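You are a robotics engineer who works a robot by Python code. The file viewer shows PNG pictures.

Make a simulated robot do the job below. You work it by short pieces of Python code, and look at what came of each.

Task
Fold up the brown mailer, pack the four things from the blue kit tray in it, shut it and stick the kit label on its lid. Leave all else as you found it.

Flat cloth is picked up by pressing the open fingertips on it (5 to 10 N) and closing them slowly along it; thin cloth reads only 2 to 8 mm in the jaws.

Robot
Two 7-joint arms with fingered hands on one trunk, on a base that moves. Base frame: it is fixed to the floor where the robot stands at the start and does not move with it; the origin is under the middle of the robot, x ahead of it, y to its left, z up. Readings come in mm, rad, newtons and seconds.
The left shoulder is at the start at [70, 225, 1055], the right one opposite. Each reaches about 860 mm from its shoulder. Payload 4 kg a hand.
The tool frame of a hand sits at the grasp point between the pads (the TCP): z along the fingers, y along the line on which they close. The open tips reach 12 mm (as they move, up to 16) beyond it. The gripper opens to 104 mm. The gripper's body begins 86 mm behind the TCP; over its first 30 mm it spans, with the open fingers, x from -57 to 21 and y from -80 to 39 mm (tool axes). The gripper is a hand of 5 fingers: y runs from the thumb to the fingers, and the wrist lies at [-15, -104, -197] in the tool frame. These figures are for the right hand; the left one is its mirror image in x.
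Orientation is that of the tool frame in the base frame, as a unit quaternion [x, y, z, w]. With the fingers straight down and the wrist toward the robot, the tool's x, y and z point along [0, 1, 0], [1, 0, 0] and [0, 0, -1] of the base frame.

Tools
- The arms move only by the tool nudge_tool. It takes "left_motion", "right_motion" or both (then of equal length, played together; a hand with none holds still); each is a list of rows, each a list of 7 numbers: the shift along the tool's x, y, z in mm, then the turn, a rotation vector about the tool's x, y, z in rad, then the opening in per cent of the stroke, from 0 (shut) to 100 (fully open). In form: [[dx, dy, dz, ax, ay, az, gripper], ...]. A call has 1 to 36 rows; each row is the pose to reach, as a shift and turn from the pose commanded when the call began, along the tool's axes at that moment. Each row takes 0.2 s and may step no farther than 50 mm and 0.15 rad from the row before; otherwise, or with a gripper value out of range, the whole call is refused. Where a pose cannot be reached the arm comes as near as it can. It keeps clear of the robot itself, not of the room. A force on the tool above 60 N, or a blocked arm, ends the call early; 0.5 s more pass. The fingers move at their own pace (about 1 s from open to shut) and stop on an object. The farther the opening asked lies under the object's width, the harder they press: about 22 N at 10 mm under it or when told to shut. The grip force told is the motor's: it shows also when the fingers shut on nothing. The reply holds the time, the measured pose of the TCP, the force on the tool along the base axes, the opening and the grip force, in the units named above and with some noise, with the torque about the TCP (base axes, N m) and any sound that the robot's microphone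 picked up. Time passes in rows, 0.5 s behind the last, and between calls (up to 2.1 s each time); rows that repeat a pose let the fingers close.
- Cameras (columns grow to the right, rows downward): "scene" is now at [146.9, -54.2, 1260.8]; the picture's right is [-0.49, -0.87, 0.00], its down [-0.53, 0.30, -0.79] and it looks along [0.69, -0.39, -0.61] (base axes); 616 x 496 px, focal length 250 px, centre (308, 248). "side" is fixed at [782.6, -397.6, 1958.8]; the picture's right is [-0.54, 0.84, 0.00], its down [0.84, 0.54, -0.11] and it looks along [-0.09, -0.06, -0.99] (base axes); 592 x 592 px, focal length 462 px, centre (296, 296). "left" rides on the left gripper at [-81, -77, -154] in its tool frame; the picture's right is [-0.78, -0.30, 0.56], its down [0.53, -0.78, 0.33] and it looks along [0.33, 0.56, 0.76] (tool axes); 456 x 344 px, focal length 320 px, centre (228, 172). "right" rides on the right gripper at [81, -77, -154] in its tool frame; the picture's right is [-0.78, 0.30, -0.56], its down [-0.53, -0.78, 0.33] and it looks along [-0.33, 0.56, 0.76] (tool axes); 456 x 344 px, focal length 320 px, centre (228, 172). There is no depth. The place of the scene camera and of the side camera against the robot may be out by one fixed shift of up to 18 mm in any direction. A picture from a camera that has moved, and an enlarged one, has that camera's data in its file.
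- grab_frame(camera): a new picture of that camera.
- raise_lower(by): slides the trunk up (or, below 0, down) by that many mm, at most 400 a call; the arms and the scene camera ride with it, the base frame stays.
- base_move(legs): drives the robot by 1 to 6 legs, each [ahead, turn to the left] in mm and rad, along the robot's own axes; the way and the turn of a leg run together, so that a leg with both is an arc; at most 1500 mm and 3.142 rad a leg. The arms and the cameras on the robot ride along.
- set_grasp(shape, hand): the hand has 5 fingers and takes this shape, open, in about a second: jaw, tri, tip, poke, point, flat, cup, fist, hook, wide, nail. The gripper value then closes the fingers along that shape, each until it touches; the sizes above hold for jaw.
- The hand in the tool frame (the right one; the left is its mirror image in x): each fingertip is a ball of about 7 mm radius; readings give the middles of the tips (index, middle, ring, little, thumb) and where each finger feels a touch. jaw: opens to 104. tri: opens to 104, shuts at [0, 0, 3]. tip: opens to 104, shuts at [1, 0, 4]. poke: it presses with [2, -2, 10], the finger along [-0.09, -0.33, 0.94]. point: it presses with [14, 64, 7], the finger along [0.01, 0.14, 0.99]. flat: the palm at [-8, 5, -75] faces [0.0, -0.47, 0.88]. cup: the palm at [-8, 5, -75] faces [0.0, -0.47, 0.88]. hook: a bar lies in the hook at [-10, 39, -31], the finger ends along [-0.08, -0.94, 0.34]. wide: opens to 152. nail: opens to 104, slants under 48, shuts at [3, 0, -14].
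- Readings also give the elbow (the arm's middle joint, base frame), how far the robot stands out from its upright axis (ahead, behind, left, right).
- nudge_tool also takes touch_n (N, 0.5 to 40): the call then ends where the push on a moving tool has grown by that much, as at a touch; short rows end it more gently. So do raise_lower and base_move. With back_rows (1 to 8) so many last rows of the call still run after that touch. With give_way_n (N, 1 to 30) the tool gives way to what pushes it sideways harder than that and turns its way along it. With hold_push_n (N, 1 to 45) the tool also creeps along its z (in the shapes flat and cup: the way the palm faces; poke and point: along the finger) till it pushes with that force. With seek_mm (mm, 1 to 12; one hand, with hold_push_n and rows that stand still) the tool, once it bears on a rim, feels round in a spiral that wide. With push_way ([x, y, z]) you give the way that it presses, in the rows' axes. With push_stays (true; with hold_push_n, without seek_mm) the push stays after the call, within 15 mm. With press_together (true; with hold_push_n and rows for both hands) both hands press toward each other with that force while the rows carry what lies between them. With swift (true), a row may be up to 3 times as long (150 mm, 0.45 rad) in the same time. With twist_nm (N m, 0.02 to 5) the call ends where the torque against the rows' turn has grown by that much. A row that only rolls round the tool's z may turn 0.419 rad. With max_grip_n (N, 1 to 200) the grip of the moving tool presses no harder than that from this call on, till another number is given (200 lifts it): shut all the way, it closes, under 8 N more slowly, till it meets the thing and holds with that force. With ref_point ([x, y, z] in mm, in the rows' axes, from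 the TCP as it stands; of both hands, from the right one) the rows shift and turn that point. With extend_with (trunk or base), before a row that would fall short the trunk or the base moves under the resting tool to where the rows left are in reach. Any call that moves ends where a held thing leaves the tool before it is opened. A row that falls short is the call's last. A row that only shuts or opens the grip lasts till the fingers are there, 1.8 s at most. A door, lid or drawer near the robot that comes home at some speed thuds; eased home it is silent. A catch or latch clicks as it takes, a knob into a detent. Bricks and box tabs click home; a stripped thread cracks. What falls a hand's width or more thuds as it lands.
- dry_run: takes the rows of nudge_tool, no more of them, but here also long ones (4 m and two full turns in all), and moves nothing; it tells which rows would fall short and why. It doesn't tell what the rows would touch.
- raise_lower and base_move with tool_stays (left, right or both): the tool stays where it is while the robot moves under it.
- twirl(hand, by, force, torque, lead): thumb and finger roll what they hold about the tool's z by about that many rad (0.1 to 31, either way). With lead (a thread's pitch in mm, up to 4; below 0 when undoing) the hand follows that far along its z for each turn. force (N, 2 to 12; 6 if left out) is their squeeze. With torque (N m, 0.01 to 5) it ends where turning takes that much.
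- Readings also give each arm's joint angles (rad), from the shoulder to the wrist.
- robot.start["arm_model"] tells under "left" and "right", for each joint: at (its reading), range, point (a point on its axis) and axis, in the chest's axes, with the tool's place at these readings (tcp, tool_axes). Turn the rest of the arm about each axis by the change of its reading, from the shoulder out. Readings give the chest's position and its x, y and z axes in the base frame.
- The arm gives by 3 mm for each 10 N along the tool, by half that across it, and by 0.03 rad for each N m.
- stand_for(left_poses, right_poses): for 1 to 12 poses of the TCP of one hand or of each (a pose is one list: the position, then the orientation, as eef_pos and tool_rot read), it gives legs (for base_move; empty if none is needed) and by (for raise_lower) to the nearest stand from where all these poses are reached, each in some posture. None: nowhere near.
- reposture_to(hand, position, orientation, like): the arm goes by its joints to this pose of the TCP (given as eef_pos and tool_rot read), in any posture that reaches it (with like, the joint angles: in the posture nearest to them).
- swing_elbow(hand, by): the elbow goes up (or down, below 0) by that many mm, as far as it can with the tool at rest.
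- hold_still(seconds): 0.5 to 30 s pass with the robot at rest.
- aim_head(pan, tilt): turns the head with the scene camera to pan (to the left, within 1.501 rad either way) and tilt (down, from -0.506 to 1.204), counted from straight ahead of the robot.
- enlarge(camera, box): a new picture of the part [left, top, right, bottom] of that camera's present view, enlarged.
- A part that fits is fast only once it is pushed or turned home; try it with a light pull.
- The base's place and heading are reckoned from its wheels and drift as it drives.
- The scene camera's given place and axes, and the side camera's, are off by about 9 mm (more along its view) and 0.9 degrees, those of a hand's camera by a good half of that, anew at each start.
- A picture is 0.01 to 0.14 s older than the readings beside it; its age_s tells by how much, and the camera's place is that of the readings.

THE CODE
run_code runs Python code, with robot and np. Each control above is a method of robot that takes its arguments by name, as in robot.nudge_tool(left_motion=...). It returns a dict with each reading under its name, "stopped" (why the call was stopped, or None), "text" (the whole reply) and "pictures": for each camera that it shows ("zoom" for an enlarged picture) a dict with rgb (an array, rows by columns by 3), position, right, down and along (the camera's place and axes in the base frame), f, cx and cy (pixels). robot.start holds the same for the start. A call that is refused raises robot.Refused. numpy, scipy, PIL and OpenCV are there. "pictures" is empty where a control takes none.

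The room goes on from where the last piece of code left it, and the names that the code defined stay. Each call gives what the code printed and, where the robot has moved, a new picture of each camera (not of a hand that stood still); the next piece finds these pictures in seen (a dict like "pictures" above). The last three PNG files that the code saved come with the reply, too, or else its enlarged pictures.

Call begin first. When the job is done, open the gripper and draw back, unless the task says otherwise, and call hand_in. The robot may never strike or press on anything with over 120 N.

Request:
begin()

```text
The code runs in /workdir/runs/start0.
time_s: 0.0
left_eef_pos: [541.5, 82.3, 915.0]
left_tool_rot: [0.707, 0.707, 0.0, 0.0]
left_contact_force: [0.2, 0.5, 0.5]
left_torque: [0.01, -0.01, -0.01]
left_opening: 103.8
left_gripper_force: 0.2
left_shape: jaw
left_fingertips: [[-6.3, 57.9, 2.4], [11.0, 58.7, 4.3], [28.1, 58.9, 0.4], [43.6, 55.9, -19.4], [-0.6, -60.2, 2.0]]
left_joint angles: [1.028, 0.302, -0.714, 1.953, 0.524, -2.009, 0.869]
left_elbow: [352.6, 311.5, 903.9]
right_eef_pos: [429.7, -390.7, 931.7]
right_tool_rot: [0.707, 0.708, 0.0, 0.0]
right_contact_force: [-0.5, 1.1, 0.6]
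right_torque: [0.0, -0.04, 0.02]
right_opening: 103.7
right_gripper_force: 0.1
right_shape: jaw
right_fingertips: [[5.6, 57.9, 3.4], [-11.4, 59.4, 4.1], [-27.4, 60.1, -0.3], [-42.8, 57.2, -18.2], [-0.3, -59.0, 2.3]]
right_joint angles: [0.328, 2.0, -0.314, 2.218, 1.536, -0.81, 0.661]
right_elbow: [44.7, -526.9, 1185.3]
trunk travel left (down, up): [-550.0, 390.0]
robot x, y, heading: [0.1, -5.6, 0.003]
stands out: [616.0, 270.0, 383.0, 605.0]
chest position: [0.6, -1.0, 1055.3]
chest axes: [[1.0, 0.0, -0.0001], [0.0, 1.0, 0.0001], [0.0001, -0.0001, 1.0]]
head pan, tilt: [-0.51, 0.66]
at 0 s; pictures: scene, right, left, side
```

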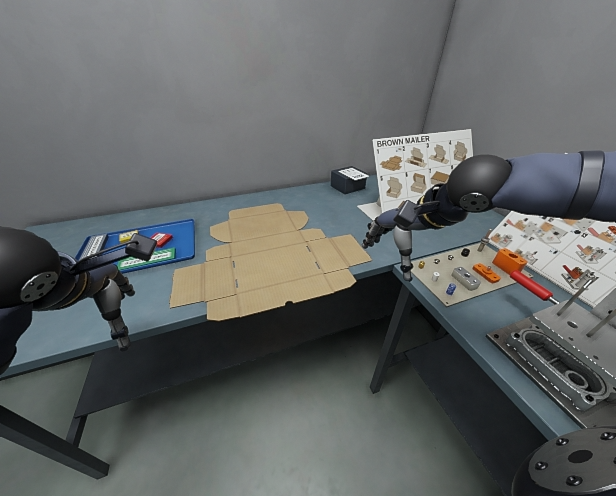

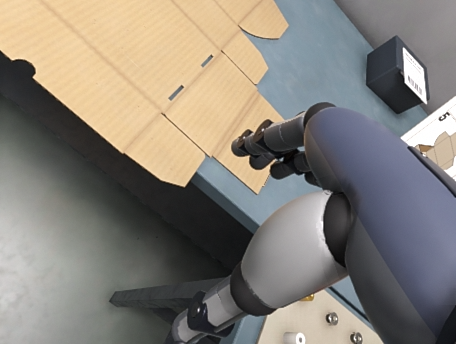

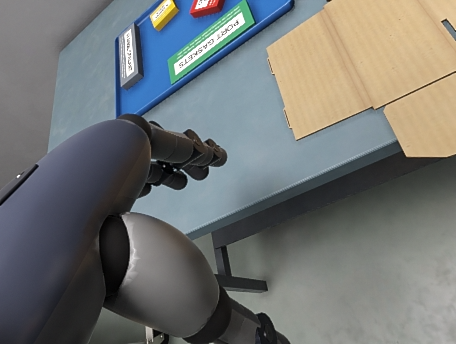

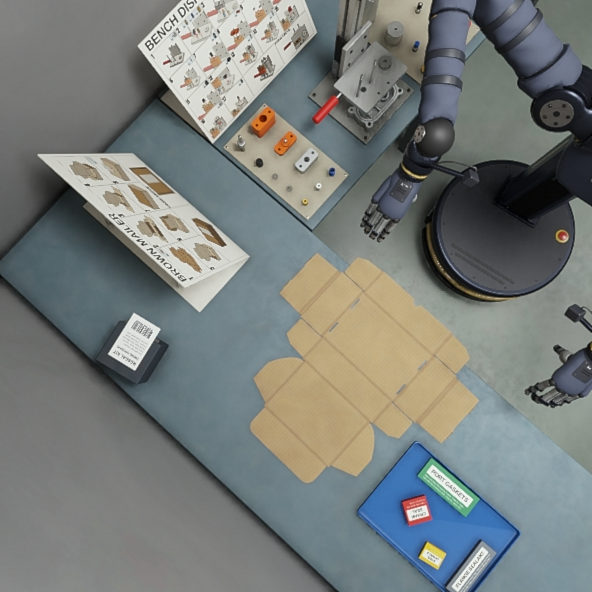

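```python
from PIL import Image
import json
print(robot.start.keys())
for k,v in robot.start['pictures'].items():
    print(k,{a:(np.round(b,4).tolist() if a!='rgb' else b.shape) for a,b in v.items()})
print(robot.start['arm_model'])
r=robot.enlarge(camera='scene',box=[365,120,485,220])
Image.fromarray(r['pictures']['zoom']['rgb']).save('a.png')
r=robot.enlarge(camera='side',box=[230,240,500,510])
Image.fromarray(r['pictures']['zoom']['rgb']).save('b.png')
r=robot.enlarge(camera='side',box=[30,140,260,320])
Image.fromarray(r['pictures']['zoom']['rgb']).save('c.png')
print(r['text'])
```

```text
dict_keys(['stopped', 'text', 'time_s', 'left_eef_pos', 'left_tool_rot', 'left_contact_force', 'left_torque', 'left_opening', 'left_gripper_force', 'left_shape', 'left_fingertips', 'left_joint angles', 'left_elbow', 'right_eef_pos', 'right_tool_rot', 'right_contact_force', 'right_torque', 'right_opening', 'right_gripper_force', 'right_shape', 'right_fingertips', 'right_joint angles', 'right_elbow', 'trunk travel left (down, up)', 'robot x, y, heading', 'stands out', 'chest position', 'chest axes', 'head pan, tilt', 'pictures', 'arm_model'])
scene {'position': [146.9, -54.2, 1260.8], 'right': [-0.4877, -0.873, 0.0], 'down': [-0.5347, 0.2988, -0.7905], 'along': [0.6901, -0.3855, -0.6125], 'f': 249.9, 'cx': 308.0, 'cy': 248.0, 'age_s': 0.038, 'rgb': (496, 616, 3)}
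right {'position': [352.5, -309.9, 1084.8], 'right': [0.2967, -0.7753, 0.5576], 'down': [-0.7761, -0.536, -0.3322], 'along': [0.5564, -0.3342, -0.7608], 'f': 320.5, 'cx': 228.0, 'cy': 172.0, 'age_s': 0.04, 'rgb': (344, 456, 3)}
left {'position': [462.9, 0.3, 1069.0], 'right': [-0.2973, -0.7756, -0.5568], 'down': [-0.7768, 0.5356, -0.3314], 'along': [0.5552, 0.334, -0.7617], 'f': 320.5, 'cx': 228.0, 'cy': 172.0, 'age_s': 0.026, 'rgb': (344, 456, 3)}
side {'position': [782.6, -397.6, 1958.8], 'right': [-0.5418, 0.8405, 0.0], 'down': [0.8353, 0.5384, -0.1116], 'along': [-0.0938, -0.0605, -0.9937], 'f': 462.0, 'cx': 296.0, 'cy': 296.0, 'age_s': 0.111, 'rgb': (592, 592, 3)}
{'left': {'at': [1.02782, 0.30212, -0.71401, 1.95355, 0.52395, -2.00957, 0.8683], 'range': [[-1.15192, 2.96706], [-0.40143, 2.56563], [-2.56563, 2.56563], [0.03491, 2.51327], [-2.86234, 2.86234], [-2.00713, 2.00713], [-3.00197, 3.00197]], 'point': [[69.9, 155.1, 0.1], [69.9, 225.1, 0.0], [150.8, 254.6, -48.8], [350.8, 310.8, -151.8], [391.1, 243.1, -88.3], [435.7, 97.5, 57.4], [468.8, 97.5, 13.5]], 'axis': [[0.0, -1.0, 0.0001], [0.5165, 0.0001, 0.8563], [-0.8175, -0.2975, 0.4931], [-0.1456, -0.7216, -0.6768], [-0.2116, 0.691, -0.6912], [-0.6096, -0.6461, -0.4593], [-0.6016, -0.0001, 0.7988]], 'slides': [False, False, False, False, False, False, False], 'tcp': [540.1, 82.5, -139.8], 'tool_axes': [[-0.0001, 1.0, 0.0001], [1.0, 0.0001, -0.0002], [-0.0002, 0.0001, -1.0]]}, 'right': {'at': [0.32742, 2.00085, -0.31503, 2.21831, 1.53659, -0.80966, 0.66096], 'range': [[-1.15192, 2.96706], [-0.40143, 2.56563], [-2.56563, 2.56563], [0.03491, 2.51327], [-2.86234, 2.86234], [-2.00713, 2.00713], [-3.00197, 3.00197]], 'point': [[69.9, -154.9, 0.1], [69.9, -224.9, 0.1], [56.6, -314.8, 39.2], [45.4, -527.4, 131.2], [141.6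, -499.3, 117.5], [325.3, -405.4, 73.9], [358.4, -405.4, 29.9]], 'axis': [[0.0, -1.0, 0.0001], [-0.9468, 0.0, -0.3218], [-0.1342, -0.9089, 0.3949], [0.0153, 0.3965, 0.9179], [0.8712, 0.4452, -0.2068], [0.4909, -0.7888, 0.3699], [0.6021, 0.0003, -0.7984]], 'slides': [False, False, False, False, False, False, False], 'tcp': [429.8, -390.4, -123.4], 'tool_axes': [[-0.001, 1.0, -0.0004], [1.0, 0.001, 0.0003], [0.0003, -0.0004, -1.0]]}}
2.57 times; it has an f, cx and cy of its own
at 0 s; pictures: a.png, b.png, c.png
```

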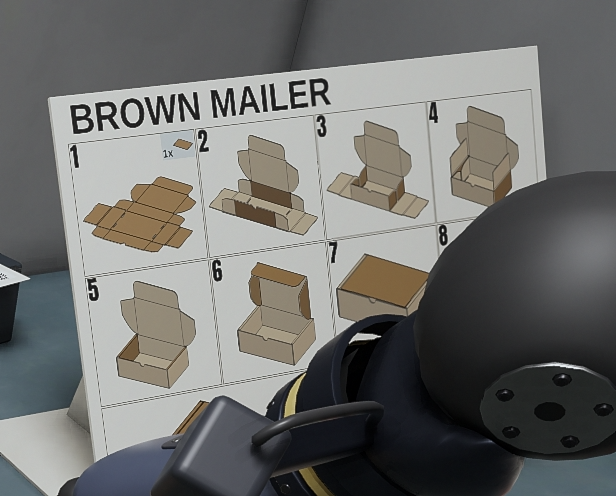

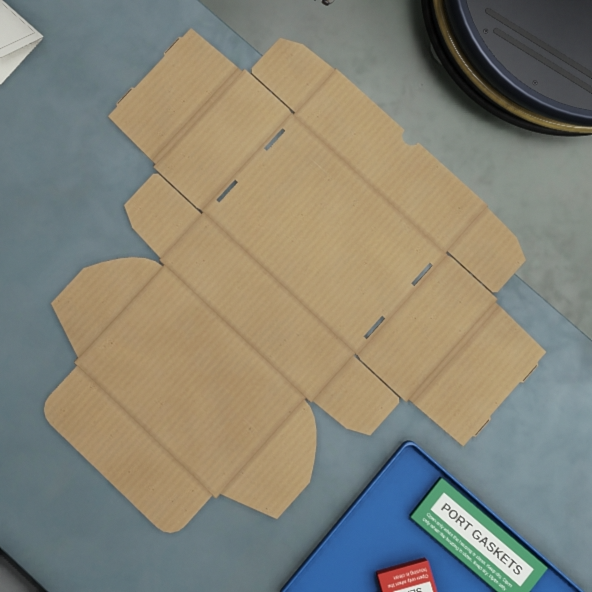

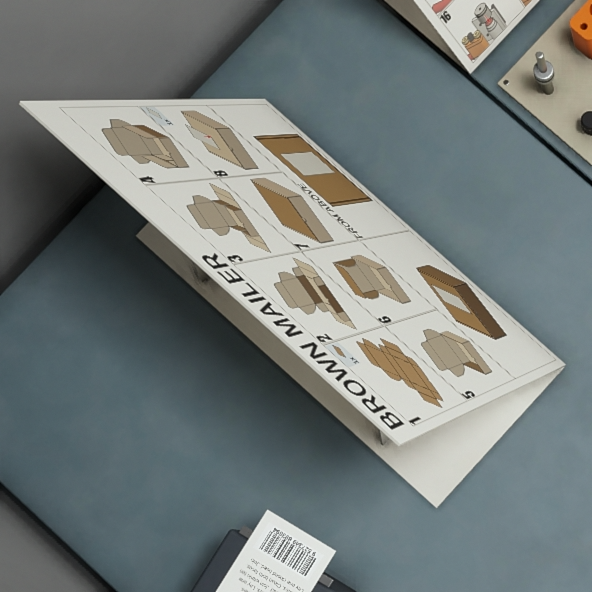

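```python
def zoom(cam,box,name=None):
    r=robot.enlarge(camera=cam,box=[int(b) for b in box])
    p=r['pictures']['zoom']
    if name: Image.fromarray(p['rgb']).save(name)
    return p
zoom('scene',[395,135,470,180],'a.png')
zoom('side',[85,300,185,400],'b.png')
zoom('side',[350,425,530,592],'c.png')
```

```text
at 0 s; pictures: a.png, b.png, c.png
```

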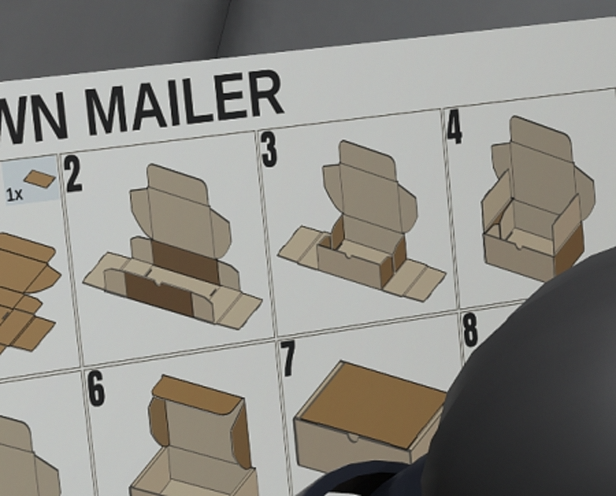

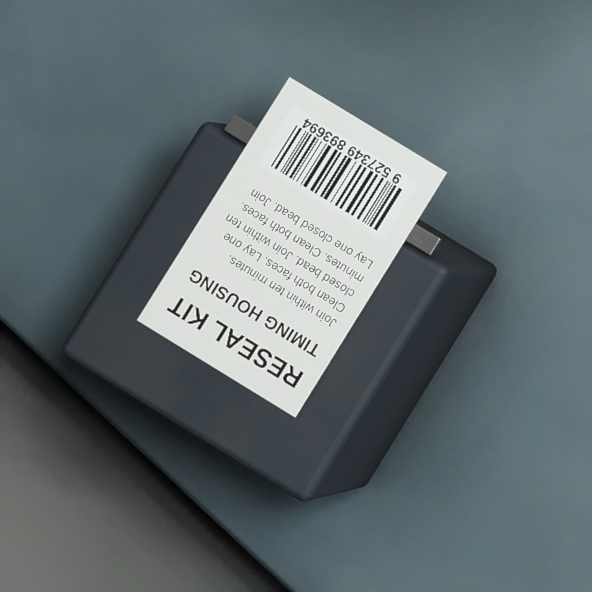

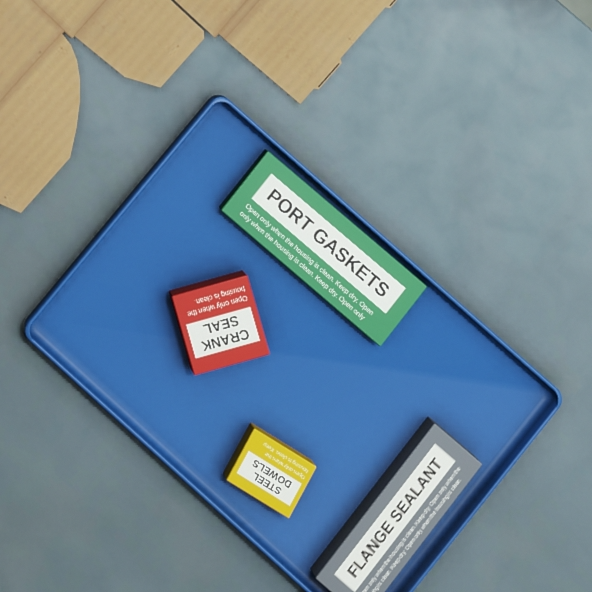

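```python
import numpy as np, cv2
from scipy.spatial.transform import Rotation as Rot
np.set_printoptions(precision=1,suppress=True,linewidth=160)
def ray(p,u,v):
    d=np.array(p['along'])+np.array(p['right'])*(u-p['cx'])/p['f']+np.array(p['down'])*(v-p['cy'])/p['f']
    return np.array(p['position'],float),d/np.linalg.norm(d)
def onz(p,u,v,z):
    o,d=ray(p,u,v); return o+d*(z-o[2])/d[2]
def tri(*obs):
    A=np.zeros((3,3));b=np.zeros(3);rs=[]
    for p,u,v in obs:
        o,d=ray(p,u,v);M=np.eye(3)-np.outer(d,d);A+=M;b+=M@o;rs.append((o,M))
    x=np.linalg.solve(A,b)
    return x,[round(float(np.linalg.norm(M@(x-o))),1) for o,M in rs]
def proj(p,X):
    X=np.array(X,float)-np.array(p['position'])
    z=X@np.array(p['along'])
    return np.stack([p['cx']+p['f']*(X@np.array(p['right']))/z,p['cy']+p['f']*(X@np.array(p['down']))/z],-1)
P0=robot.start['pictures']
zb=zoom('side',[230,240,500,510])
zs=zoom('scene',[160,190,380,330],'a.png')
zr=zoom('right',[0,0,300,226],'b.png')
zl=zoom('left',[220,0,456,178],'c.png')
print({k:v for k,v in zs.items() if k!='rgb'},zs['rgb'].shape)
```

```text
{'position': array([ 146.9,  -54.2, 1260.8]), 'right': array([-0.5, -0.9,  0. ]), 'down': array([-0.5,  0.3, -0.8]), 'along': array([ 0.7, -0.4, -0.6]), 'f': 699.7, 'cx': 414.4, 'cy': 214.4, 'age_s': 0.038} (496, 616, 3)
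at 0 s; pictures: a.png, b.png, c.png
```

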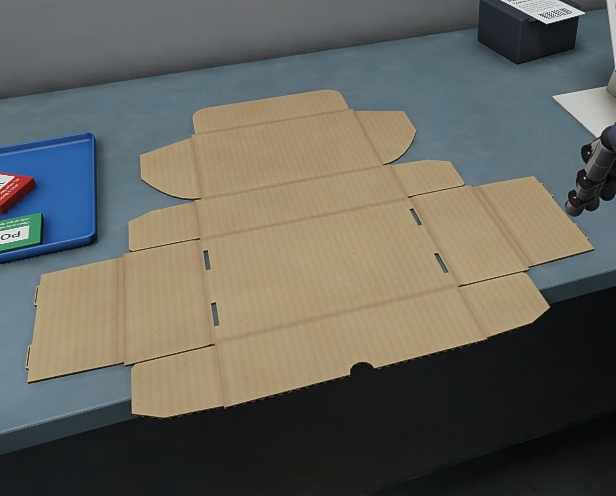

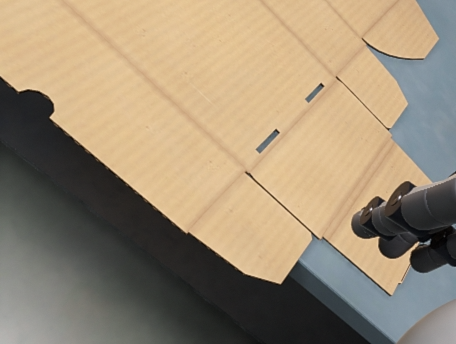

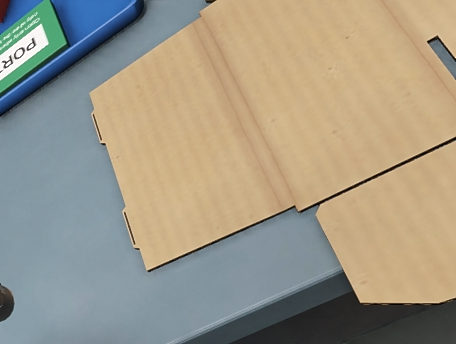

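```python
print('slot RF',tri((zb,274.5,140),(zs,440.5,263),(zr,267.5,141)))
print('slot RB',tri((zb,227.5,191),(zs,416,217),(zr,315,92.5)))
print('slot LF',tri((zb,422,274),(zs,215,314)))
print('slot LB',tri((zb,374,327.5),(zs,207,260)))
print('L flap front corner',tri((zb,545,351),(zs,28,382),(zl,146.5,270)))
print('L flap back corner',tri((zb,464,445),(zs,42,275),(zl,90,93)))
print('R flap front corner',tri((zb,191,29),(zs,594,250),(zr,391,294)))
print('R ear',tri((zb,251,70),(zs,530,273),(zr,313,237)))
print('R ear2',tri((zb,281,39),(zs,550,306),(zr,279,283)))
print(tri((zs,440.5,263),(zr,267.5,141)),tri((zb,274.5,140),(zr,267.5,141)),tri((zb,274.5,140),(zs,440.5,263)))
```

```text
slot RF (array([ 606.8, -335.7,  791.7]), [4.2, 10.1, 9.5])
slot RB (array([ 685.1, -349.8,  792.1]), [4.5, 10.5, 8.8])
slot LF (array([ 644.7, -111.7,  783.9]), [4.9, 4.9])
slot LB (array([ 725.9, -126.7,  782.5]), [5.3, 5.3])
L flap front corner (array([645.4,  45.5, 789.3]), [7.4, 6.7, 8.8])
L flap back corner (array([782.4,  20.2, 790.6]), [8.3, 7.1, 7.8])
R flap front corner (array([ 549.6, -484.1,  791.9]), [1.2, 13.2, 12.7])
R ear (array([ 551.6, -402. ,  794.3]), [4.4, 13.5, 11.5])
R ear2 (array([ 503.3, -391.8,  794.7]), [3.8, 11.7, 11.3])
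(array([ 610.2, -339.2,  787.5]), [9.5, 9.5]) (array([ 609.2, -334.9,  803.2]), [2.8, 2.8]) (array([ 604.1, -335. ,  782.4]), [4.6, 4.6])
at 0 s; pictures: none, as the robot has not moved
```

```python
def rect(p,origin,ex,ey,w,h,s=2.0,name=None,grid=None):
    # image: column along ex, row along ey, origin top-left; w,h in mm
    U,V=np.meshgrid(np.arange(int(w*s))/s,np.arange(int(h*s))/s)
    X=np.array(origin,float)+U[...,None]*np.array(ex,float)+V[...,None]*np.array(ey,float)
    uv=proj(p,X).astype(np.float32)
    im=cv2.remap(np.ascontiguousarray(p['rgb']),uv[...,0]-0.5,uv[...,1]-0.5,cv2.INTER_CUBIC)
    if name: Image.fromarray(im).save(name)
    return im
zb2=zoom('side',[235,240,495,500])
for n,uv in dict(RF=(274.5,140),RB=(227.5,191),LF=(422,274),LB=(374,327.5)).items(): print(n,onz(zb,*uv,790))
c=np.mean([onz(zb,*uv,790) for uv in [(274.5,140),(227.5,191),(422,274),(374,327.5)]],0)
a=onz(zb,545,351,790)-onz(zb,191,29,790); th=np.arctan2(-a[0],a[1]); print(c,np.degrees(th))
ex=np.array([np.cos(th),np.sin(th),0]); ey=np.array([-np.sin(th),np.cos(th),0])
im=rect(zb2,c+ex*400+ey*300,-ey,-ex,600,600,2,'a.png')
```

```text
RF [ 607.6 -331.4  790. ]
RB [ 687.1 -345.7  790. ]
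LF [ 646.7 -108.4  790. ]
LB [ 727.8 -123.2  790. ]
[ 667.3 -227.2  790. ] -10.097681302208612
at 0 s; pictures: a.png
```

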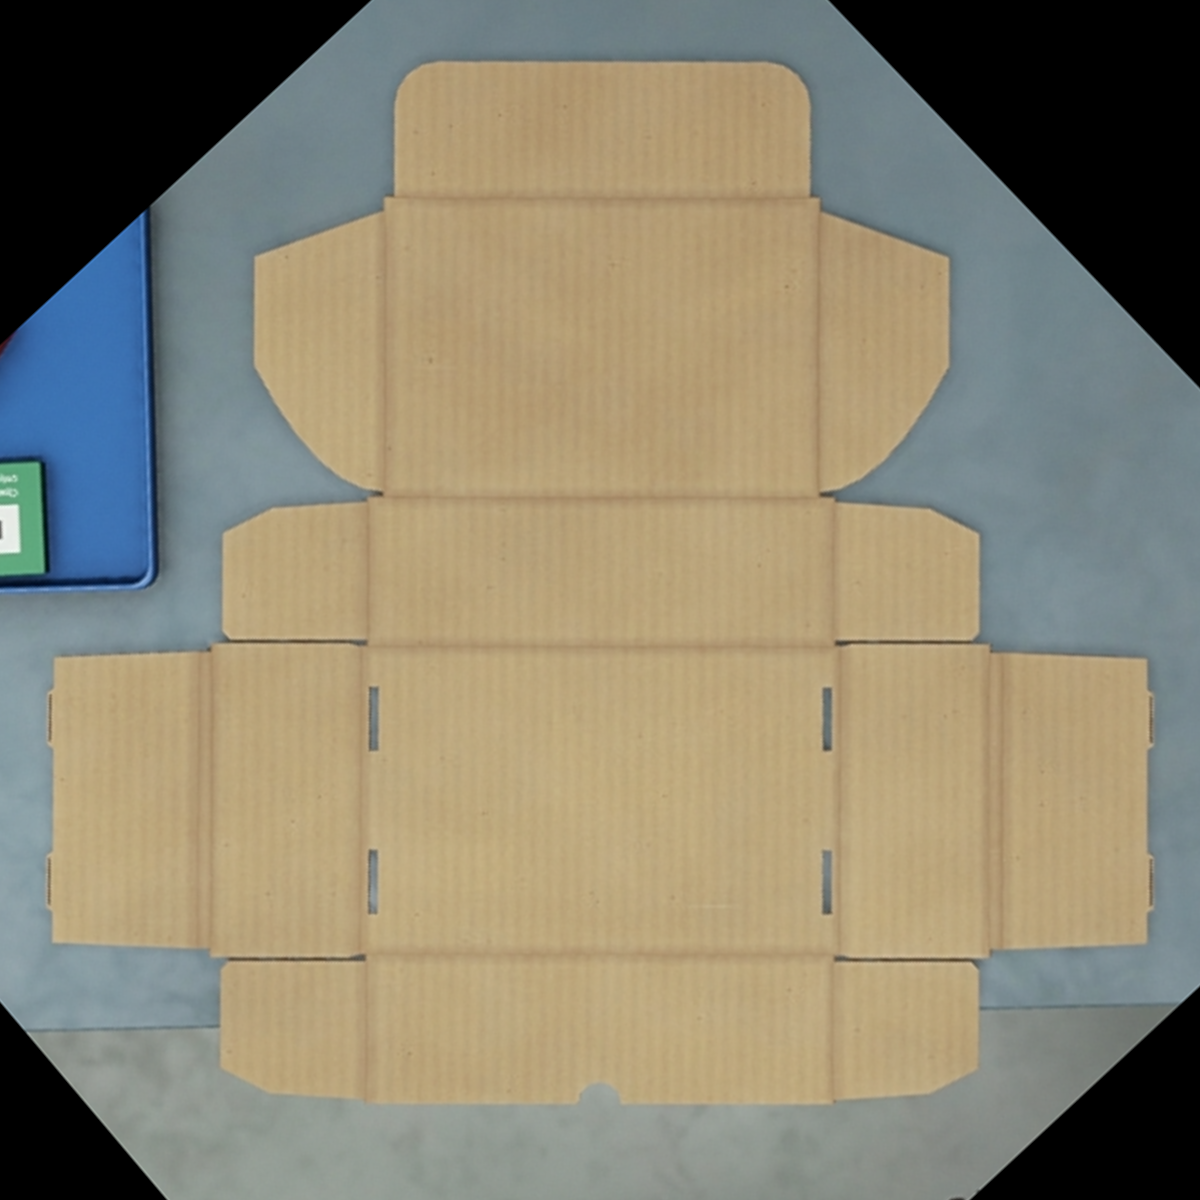

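```python
S=robot.start
AM=S['arm_model']
def fk_all(h,q):
    m=AM[h];R=np.eye(3);t=np.zeros(3);pts=[];axs=[]
    for i in range(7):
        p=np.array(m['point'][i]);a=np.array(m['axis'][i]);a=a/np.linalg.norm(a)
        pts.append(R@p+t);axs.append(R@a)
        Ri=Rot.from_rotvec(a*(q[i]-m['at'][i])).as_matrix()
        t=t+R@(p-Ri@p);R=R@Ri
    return R@np.array(m['tcp'])+t,R@np.array(m['tool_axes']).T,np.array(pts),np.array(axs)
for h in ['left','right']:
    print(fk_all(h,np.zeros(7)))
im=rect(P0['side'],[1400,500,790],[0,-1,0],[-1,0,0],1700,1900,0.6)
im=im.copy()
for x in range(-400,1400,200):
    cv2.line(im,(0,int((1400-x)*.6)),(2000,int((1400-x)*.6)),(255,255,0),1);cv2.putText(im,str(x),(2,int((1400-x)*.6)),0,.5,(255,255,255))
for y in range(-1200,500,200):
    cv2.line(im,(int((500-y)*.6),0),(int((500-y)*.6),2000),(255,255,0),1);cv2.putText(im,str(y),(int((500-y)*.6),12),0,.5,(255,255,255))
Image.fromarray(im).save('a.png')
```

```text
(array([  34.8,  210.1, -860.2]), array([[-0. ,  0.8, -0.6],
       [ 1. ,  0. , -0. ],
       [-0. , -0.6, -0.8]]), array([[  69.9,  155.1,    0.1],
       [  69.8,  225.1,    0. ],
       [  69.8,  225.1,  -98.9],
       [  89.9,  225.1, -329.9],
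       [  69.9,  225.1, -429.1],
       [  70. ,  225.1, -639.9],
       [  70. ,  225.1, -694.9]]), array([[ 0., -1.,  0.],
       [ 1.,  0.,  0.],
       [-0.,  0.,  1.],
       [ 0., -1.,  0.],
       [-0.,  0.,  1.],
       [ 0., -1.,  0.],
       [-0.,  0.,  1.]]))
(array([  34.8, -210.1, -860.4]), array([[-0. ,  0.8, -0.6],
       [ 1. , -0. , -0. ],
       [-0. , -0.6, -0.8]]), array([[  69.9, -154.9,    0.1],
       [  69.9, -224.9,    0.1],
       [  69.9, -225. ,  -98.8],
       [  90. , -225. , -329.9],
       [  70. , -225. , -429. ],
       [  70. , -225. , -639.9],
       [  70. , -225. , -695. ]]), array([[ 0., -1.,  0.],
       [-1.,  0., -0.],
       [ 0., -0., -1.],
       [-0., -1.,  0.],
       [ 0., -0., -1.],
       [ 0., -1.,  0.],
       [ 0., -0., -1.]]))
at 0 s; pictures: a.png
```

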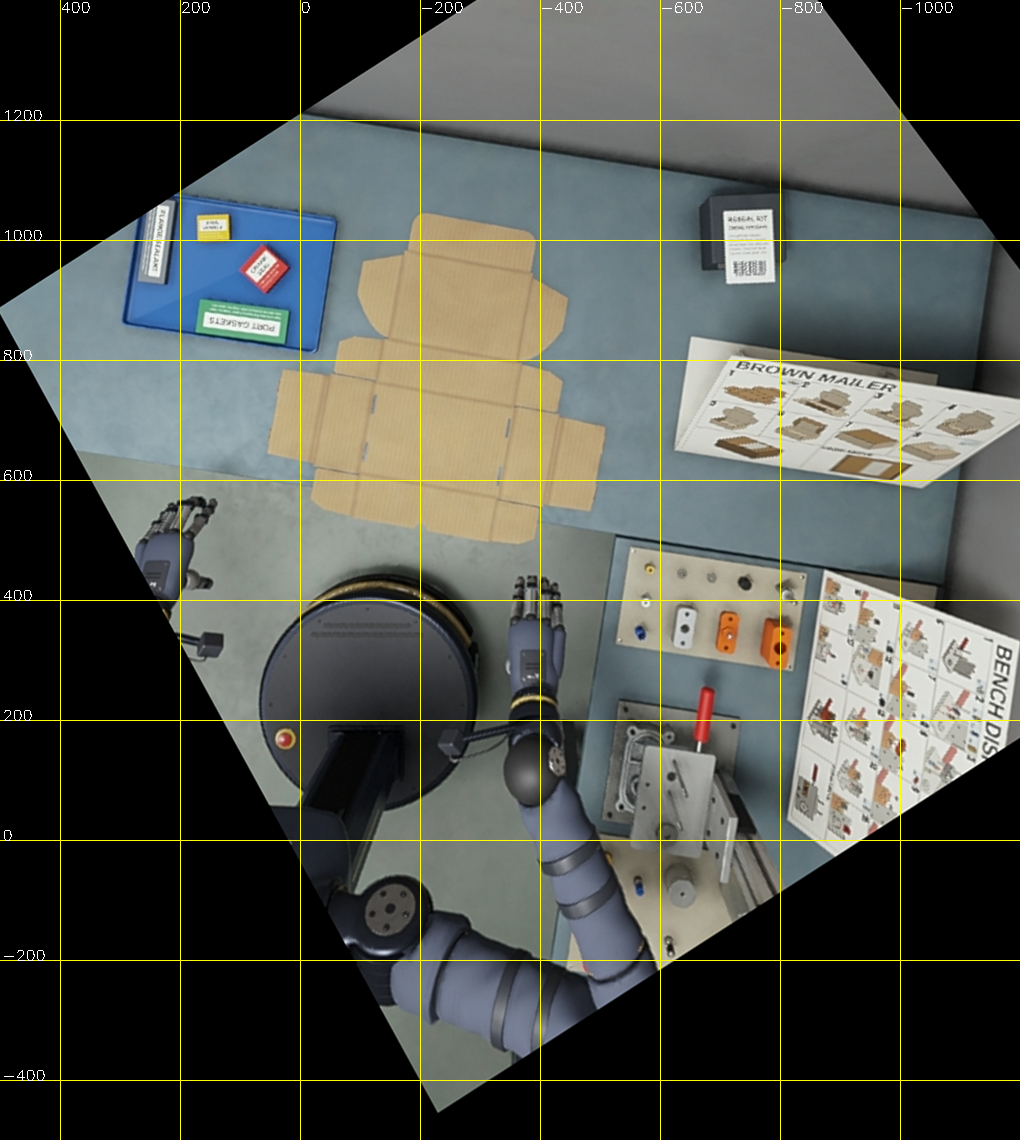

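```python
st=dict(S)
def upd(r):
    global st
    st={**st,**r}
    return r
r=upd(robot.raise_lower(by=200))
print(r['text'])
r=upd(robot.aim_head(pan=-1.4,tilt=0.6))
p=robot.grab_frame(camera='scene')['pictures']['scene'];pR=p
Image.fromarray(p['rgb']).save('a.png')
r=upd(robot.aim_head(pan=-0.7,tilt=0.6))
```

```text
time_s: 3.0
left_eef_pos: [540.4, 82.1, 1113.7]
left_tool_rot: [0.707, 0.707, 0.0, -0.001]
left_contact_force: [0.2, -0.1, 0.4]
left_torque: [-0.02, 0.02, 0.0]
left_opening: 103.8
left_gripper_force: 0.2
left_shape: jaw
left_fingertips: [[-6.3, 57.9, 2.4], [11.0, 58.7, 4.3], [28.1, 58.9, 0.4], [43.6, 55.9, -19.4], [-0.6, -60.2, 2.0]]
left_joint angles: [1.026, 0.3, -0.712, 1.955, 0.522, -2.011, 0.867]
left_elbow: [350.4, 312.3, 1104.2]
right_eef_pos: [430.3, -391.7, 1130.6]
right_tool_rot: [0.707, 0.708, 0.0, 0.0]
right_contact_force: [0.5, -0.5, 0.2]
right_torque: [-0.01, -0.02, 0.03]
right_opening: 103.7
right_gripper_force: 0.1
right_shape: jaw
right_fingertips: [[5.6, 57.9, 3.4], [-11.4, 59.4, 4.1], [-27.4, 60.1, -0.3], [-42.8, 57.2, -18.2], [-0.3, -59.0, 2.3]]
right_joint angles: [0.33, 1.998, -0.318, 2.217, 1.536, -0.812, 0.658]
right_elbow: [44.7, -529.4, 1384.7]
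trunk travel left (down, up): [-750.0, 190.0]
robot x, y, heading: [0.1, -5.6, 0.003]
stands out: [617.0, 270.0, 382.0, 606.0]
chest position: [0.0, -0.5, 1254.9]
chest axes: [[1.0, 0.0, -0.0005], [0.0, 1.0, 0.0003], [0.0005, -0.0003, 1.0]]
head pan, tilt: [-0.51, 0.66]
at 6 s; pictures: scene, right, left, side, a.png
```

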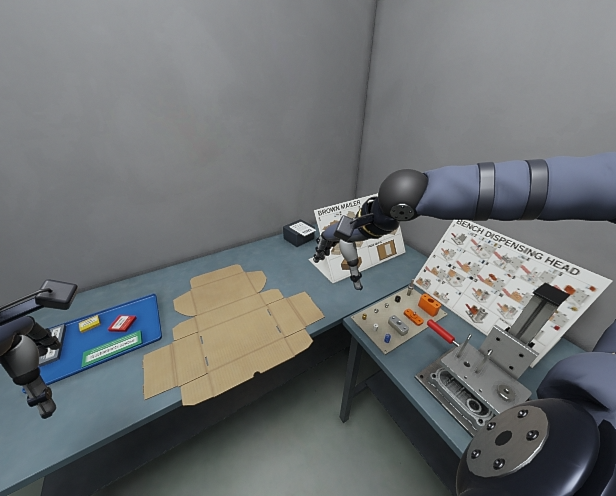

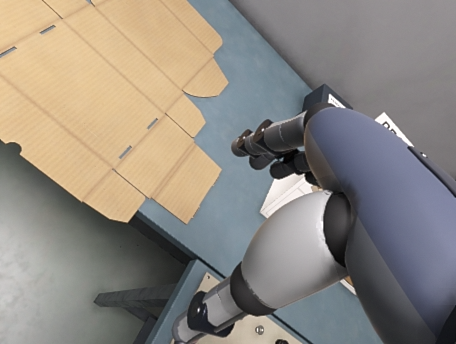

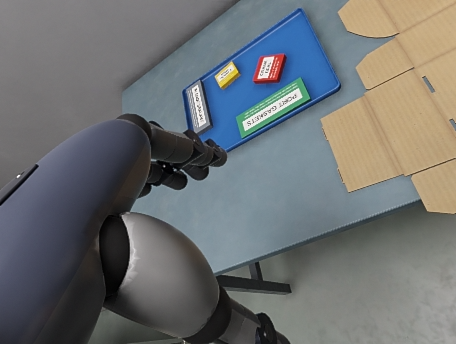

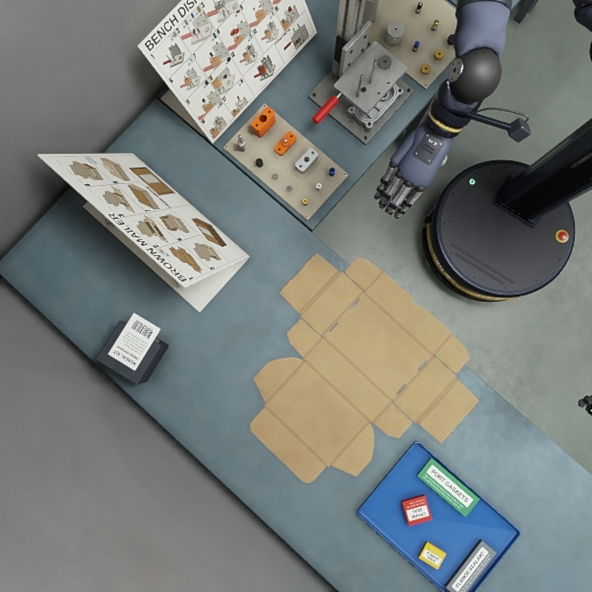

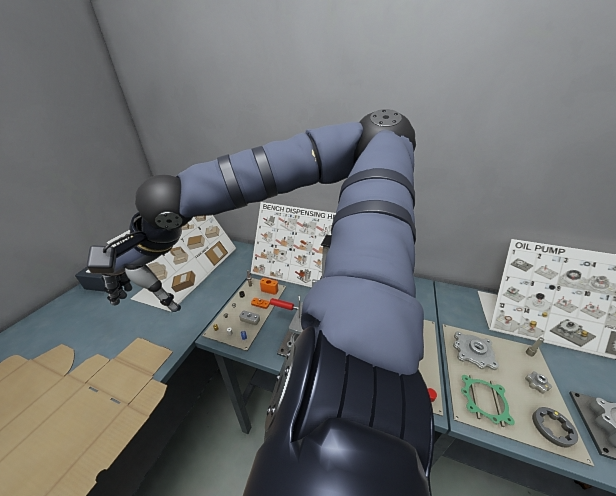

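```python
from scipy.optimize import least_squares
from scipy.spatial.transform import Slerp
def unit(v): v=np.array(v,float); return v/np.linalg.norm(v)
def ori(z,y):
    z=unit(z);y=np.array(y,float);y=unit(y-z*(y@z));return np.stack([np.cross(y,z),y,z],1)
def pose(h): return np.array(st[h+'_eef_pos'],float),Rot.from_quat(st[h+'_tool_rot']).as_matrix()
def chest(): return np.array(st['chest position'],float),np.array(st['chest axes'],float).T
def ik(h,p,R,q0=None,ch=None,qpref=None,w=0.02):
    cp,cR=ch if ch is not None else chest()
    pl=cR.T@(np.array(p)-cp);Rl=cR.T@R
    rg=np.array(AM[h]['range']);mid=rg.mean(1);half=(rg[:,1]-rg[:,0])/2
    if q0 is None:q0=np.array(st[h+'_joint angles'])
    q0=np.clip(q0,rg[:,0]+.02,rg[:,1]-.02)
    def f(q):
        t,Rq,pts,_=fk_all(h,q)
        return np.r_[(t-pl)/10,Rot.from_matrix(Rl.T@Rq).as_rotvec()*20,w*10*((q-mid)/half)**3,(w*(q-qpref) if qpref is not None else [])]
    s=least_squares(f,q0,bounds=(rg[:,0]+.01,rg[:,1]-.01))
    t,Rq,pts,_=fk_all(h,s.x)
    return s.x,np.linalg.norm(t-pl),np.linalg.norm(Rot.from_matrix(Rl.T@Rq).as_rotvec()),(cR@pts.T).T+cp
for hz in [1150,1250,1350]:
  ch=(np.array([0,0,hz]),np.eye(3))
  for p in [[400,-100,800],[520,-100,800],[520,-250,800],[700,-100,850]]:
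    q,e,er,pts=ik('right',p,ori([0,0,-1],[1,0,0]),q0=np.array([0.2,0.6,0,1.5,0,-0.5,0]),ch=ch)
    print(hz,p,np.round(q,2).tolist(),round(e,1),pts[3])
print(robot.nudge_tool.__doc__)
```

```text
1150 [400, -100, 800] [0.08, 0.27, -0.62, 2.32, -0.13, -1.7, 0.64] 0.0 [ 110.5 -301.   830.9]
1150 [520, -100, 800] [1.04, 0.64, -1.44, 1.95, 0.48, -1.38, 1.35] 0.0 [ 309.8 -406.6 1013.3]
1150 [520, -250, 800] [0.81, 1.02, -1.14, 2.0, 0.58, -1.13, 1.05] 0.0 [ 211.  -497.  1026.2]
1150 [700, -100, 850] [1.23, 0.37, -1.31, 1.22, 0.73, -1.15, 0.91] 0.0 [ 368.2 -326.6 1050.1]
1250 [400, -100, 800] [0.03, 0.41, -0.75, 2.09, -0.16, -1.38, 0.86] 0.0 [  93.2 -344.3  942.7]
1250 [520, -100, 800] [0.6, 0.52, -1.12, 1.75, 0.18, -1.26, 1.12] 0.0 [ 244.  -373.6 1011.6]
1250 [520, -250, 800] [0.48, 0.86, -0.94, 1.8, 0.37, -1.0, 0.95] 0.0 [ 184.3 -464.7 1053.4]
1250 [700, -100, 850] [1.03, 0.28, -1.21, 1.05, 0.55, -1.0, 0.86] 0.0 [ 348.9 -299.2 1089.1]
1350 [400, -100, 800] [0.06, 0.44, -0.9, 1.79, -0.24, -1.11, 1.07] 0.0 [ 101.5 -352.5 1046.7]
1350 [520, -100, 800] [0.42, 0.39, -1.02, 1.45, 0.01, -1.0, 1.06] 0.0 [ 207.7 -334.  1070.1]
1350 [520, -250, 800] [0.3, 0.66, -0.81, 1.5, 0.21, -0.79, 0.84] 0.0 [ 163.  -416.  1096.9]
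1350 [700, -100, 850] [0.93, 0.13, -1.2, 0.68, 0.48, -0.73, 0.82] 0.0 [ 338.4 -249.1 1158.7]
None
at 6 s; pictures: none, as the robot has not moved
```

```python
def quat(R): return Rot.from_matrix(R).as_quat().tolist()
def repost(h,p,R,q0=None,like=None):
    if like is None:
        like,e,er,pts=ik(h,p,R,q0=q0)
    return upd(robot.reposture_to(hand=h,position=[float(x) for x in p],orientation=quat(R),like=[float(x) for x in like]))
def brief(hs=('left','right')):
    if isinstance(hs,str): hs=(hs,)
    for h in hs:
        print(h,'p',st[h+'_eef_pos'],'F',st[h+'_contact_force'],'open',st[h+'_opening'],'g',st[h+'_gripper_force'],'q',np.round(st[h+'_joint angles'],2).tolist(),'elb',st[h+'_elbow'])
    print('stopped:',st['stopped'])
D=ori([0,0,-1],[1,0,0])
r=repost('right',[480,-200,1020],D,q0=np.array([0.6,0.6,-1.0,1.75,0.2,-1.2,1.1]));print(r['text'])
r=repost('left',[480,200,1020],D,q0=np.array([0.6,0.6,-1.0,1.75,0.2,-1.2,1.1]));brief()
```

```text
time_s: 8.6
left_eef_pos: [540.2, 83.8, 1115.7]
left_tool_rot: [0.707, 0.707, 0.0, 0.0]
left_contact_force: [0.2, 0.5, 0.3]
left_torque: [0.0, 0.04, 0.0]
left_opening: 103.8
left_gripper_force: 0.0
left_shape: jaw
left_fingertips: [[-6.3, 57.9, 2.4], [11.0, 58.7, 4.3], [28.1, 58.9, 0.4], [43.6, 55.9, -19.4], [-0.6, -60.2, 2.0]]
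left_joint angles: [1.038, 0.297, -0.707, 1.951, 0.529, -2.021, 0.866]
left_elbow: [354.0, 311.3, 1101.4]
right_eef_pos: [478.9, -200.0, 1021.1]
right_tool_rot: [0.707, 0.708, 0.001, -0.001]
right_contact_force: [-0.8, -0.6, -0.2]
right_torque: [-0.02, -0.04, 0.0]
right_opening: 103.7
right_gripper_force: 0.1
right_shape: jaw
right_fingertips: [[5.6, 57.9, 3.4], [-11.4, 59.4, 4.1], [-27.4, 60.1, -0.3], [-42.8, 57.2, -18.2], [-0.3, -59.0, 2.3]]
right_joint angles: [1.325, 1.038, -1.412, 2.269, 0.831, -1.391, 1.262]
right_elbow: [250.7, -499.0, 1207.7]
trunk travel left (down, up): [-750.0, 190.0]
robot x, y, heading: [0.1, -5.6, 0.003]
stands out: [616.0, 270.0, 381.0, 566.0]
chest position: [-1.0, -1.2, 1250.0]
chest axes: [[1.0, 0.0, 0.0002], [0.0, 1.0, 0.0003], [-0.0002, -0.0003, 1.0]]
head pan, tilt: [-0.698, 0.602]
left p [480.6, 199.3, 1019.4] F [-0.1, 0.3, -0.1] open 103.8 g 0.1 q [1.32, 1.04, -1.4, 2.27, 0.84, -1.4, 1.26] elb [249.9, 499.3, 1204.8]
right p [479.3, -199.6, 1018.7] F [-1.4, -0.9, 0.2] open 103.7 g 0.0 q [1.33, 1.04, -1.41, 2.27, 0.84, -1.39, 1.26] elb [249.6, -499.5, 1206.6]
stopped: None
at 11 s; pictures: scene, right, left, side
```

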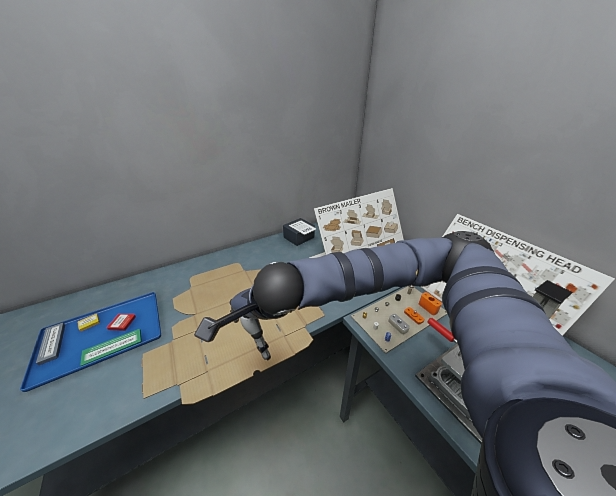

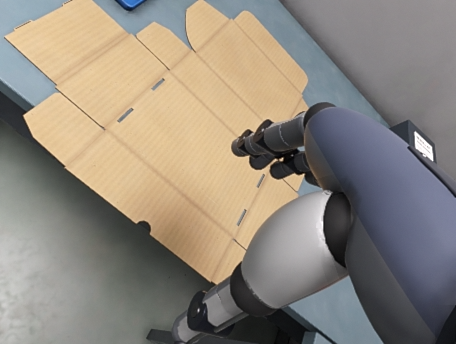

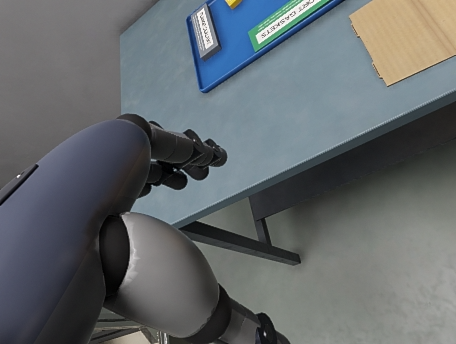

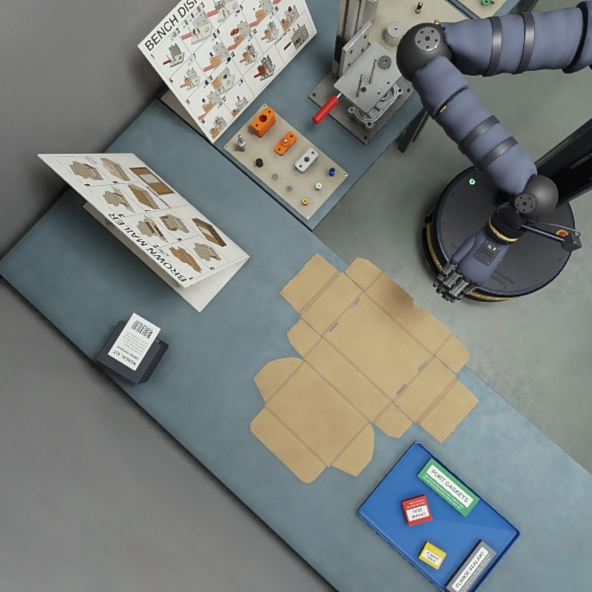

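```python
sc=seen['scene'];sd=seen['side']
zoom('scene',[308,183,408,263],'a.png')
zp=zoom('scene',[440,200,616,400],'b.png')
print('card top left',tri((sc,314,208),(sd,201.5,311)),tri((sc,314,208),(sd,186,312)))
zc=zoom('side',[30,140,260,320])
print('card TL',tri((sc,314,208),(zc,400,445)),'TR',tri((sc,393,189),(zc,20,101)))
zoom('side',[290,0,450,160],'c.png')
```

```text
card top left (array([ 803.9, -620.7, 1044.8]), [32.1, 32.1]) (array([ 825.9, -645.9, 1029.4]), [27.8, 27.8])
card TL (array([ 799.5, -652.8, 1040.6]), [4.9, 4.9]) TR (array([  732.8, -1076.3,  1030. ]), [5.8, 5.8])
at 11 s; pictures: a.png, b.png, c.png
```

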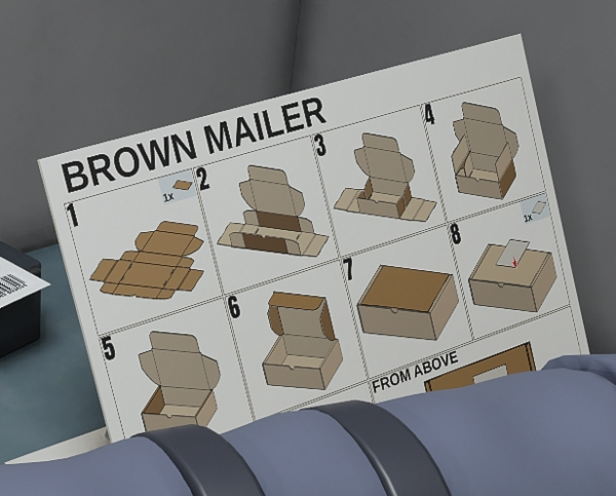

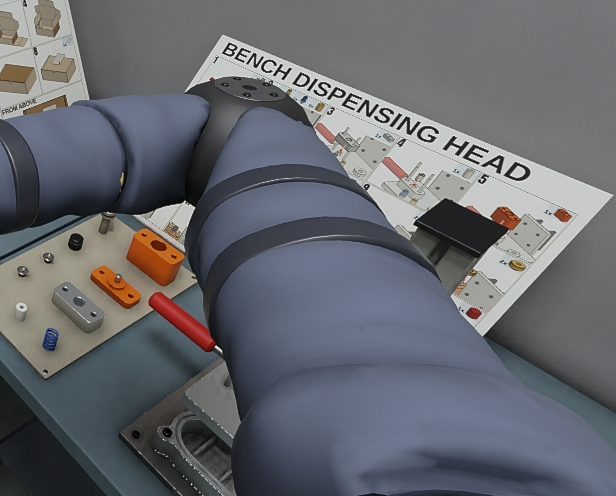

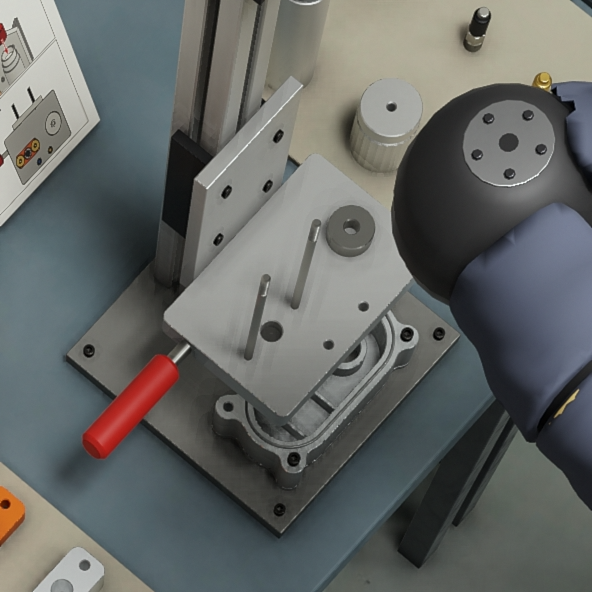

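```python
r=upd(robot.raise_lower(by=120))
r=upd(robot.base_move(legs=[[0,-0.55],[175,0],[0,0.55-0.18]]))
print(r['text'])
r=upd(robot.aim_head(pan=-0.05,tilt=0.95))
```

```text
time_s: 17.4
left_eef_pos: [658.0, 22.1, 1139.2]
left_tool_rot: [0.766, 0.642, 0.001, -0.001]
left_contact_force: [-1.0, -0.6, 0.9]
left_torque: [-0.01, -0.02, 0.0]
left_opening: 103.8
left_gripper_force: 0.1
left_shape: jaw
left_fingertips: [[-6.3, 57.9, 2.4], [11.0, 58.7, 4.3], [28.1, 58.9, 0.4], [43.6, 55.9, -19.4], [-0.6, -60.2, 2.0]]
left_joint angles: [1.323, 1.037, -1.41, 2.269, 0.829, -1.396, 1.262]
left_elbow: [484.8, 355.2, 1328.5]
right_eef_pos: [588.4, -370.7, 1140.5]
right_tool_rot: [0.766, 0.643, 0.001, -0.002]
right_contact_force: [-0.3, -0.4, 0.0]
right_torque: [0.01, -0.02, 0.0]
right_opening: 103.7
right_gripper_force: 0.0
right_shape: jaw
right_fingertips: [[5.6, 57.9, 3.4], [-11.4, 59.4, 4.1], [-27.4, 60.1, -0.3], [-42.8, 57.2, -18.2], [-0.3, -59.0, 2.3]]
right_joint angles: [1.323, 1.038, -1.41, 2.269, 0.833, -1.391, 1.262]
right_elbow: [310.5, -627.1, 1328.1]
trunk travel left (down, up): [-865.0, 75.0]
robot x, y, heading: [150.8, -91.4, -0.176]
stands out: [556.0, 270.0, 565.0, 565.0]
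chest position: [150.1, -91.1, 1370.2]
chest axes: [[0.9849, -0.1733, -0.0003], [0.1733, 0.9849, 0.0], [0.0003, 0.0, 1.0]]
head pan, tilt: [-0.698, 0.602]
at 19 s; pictures: scene, right, left, side
```

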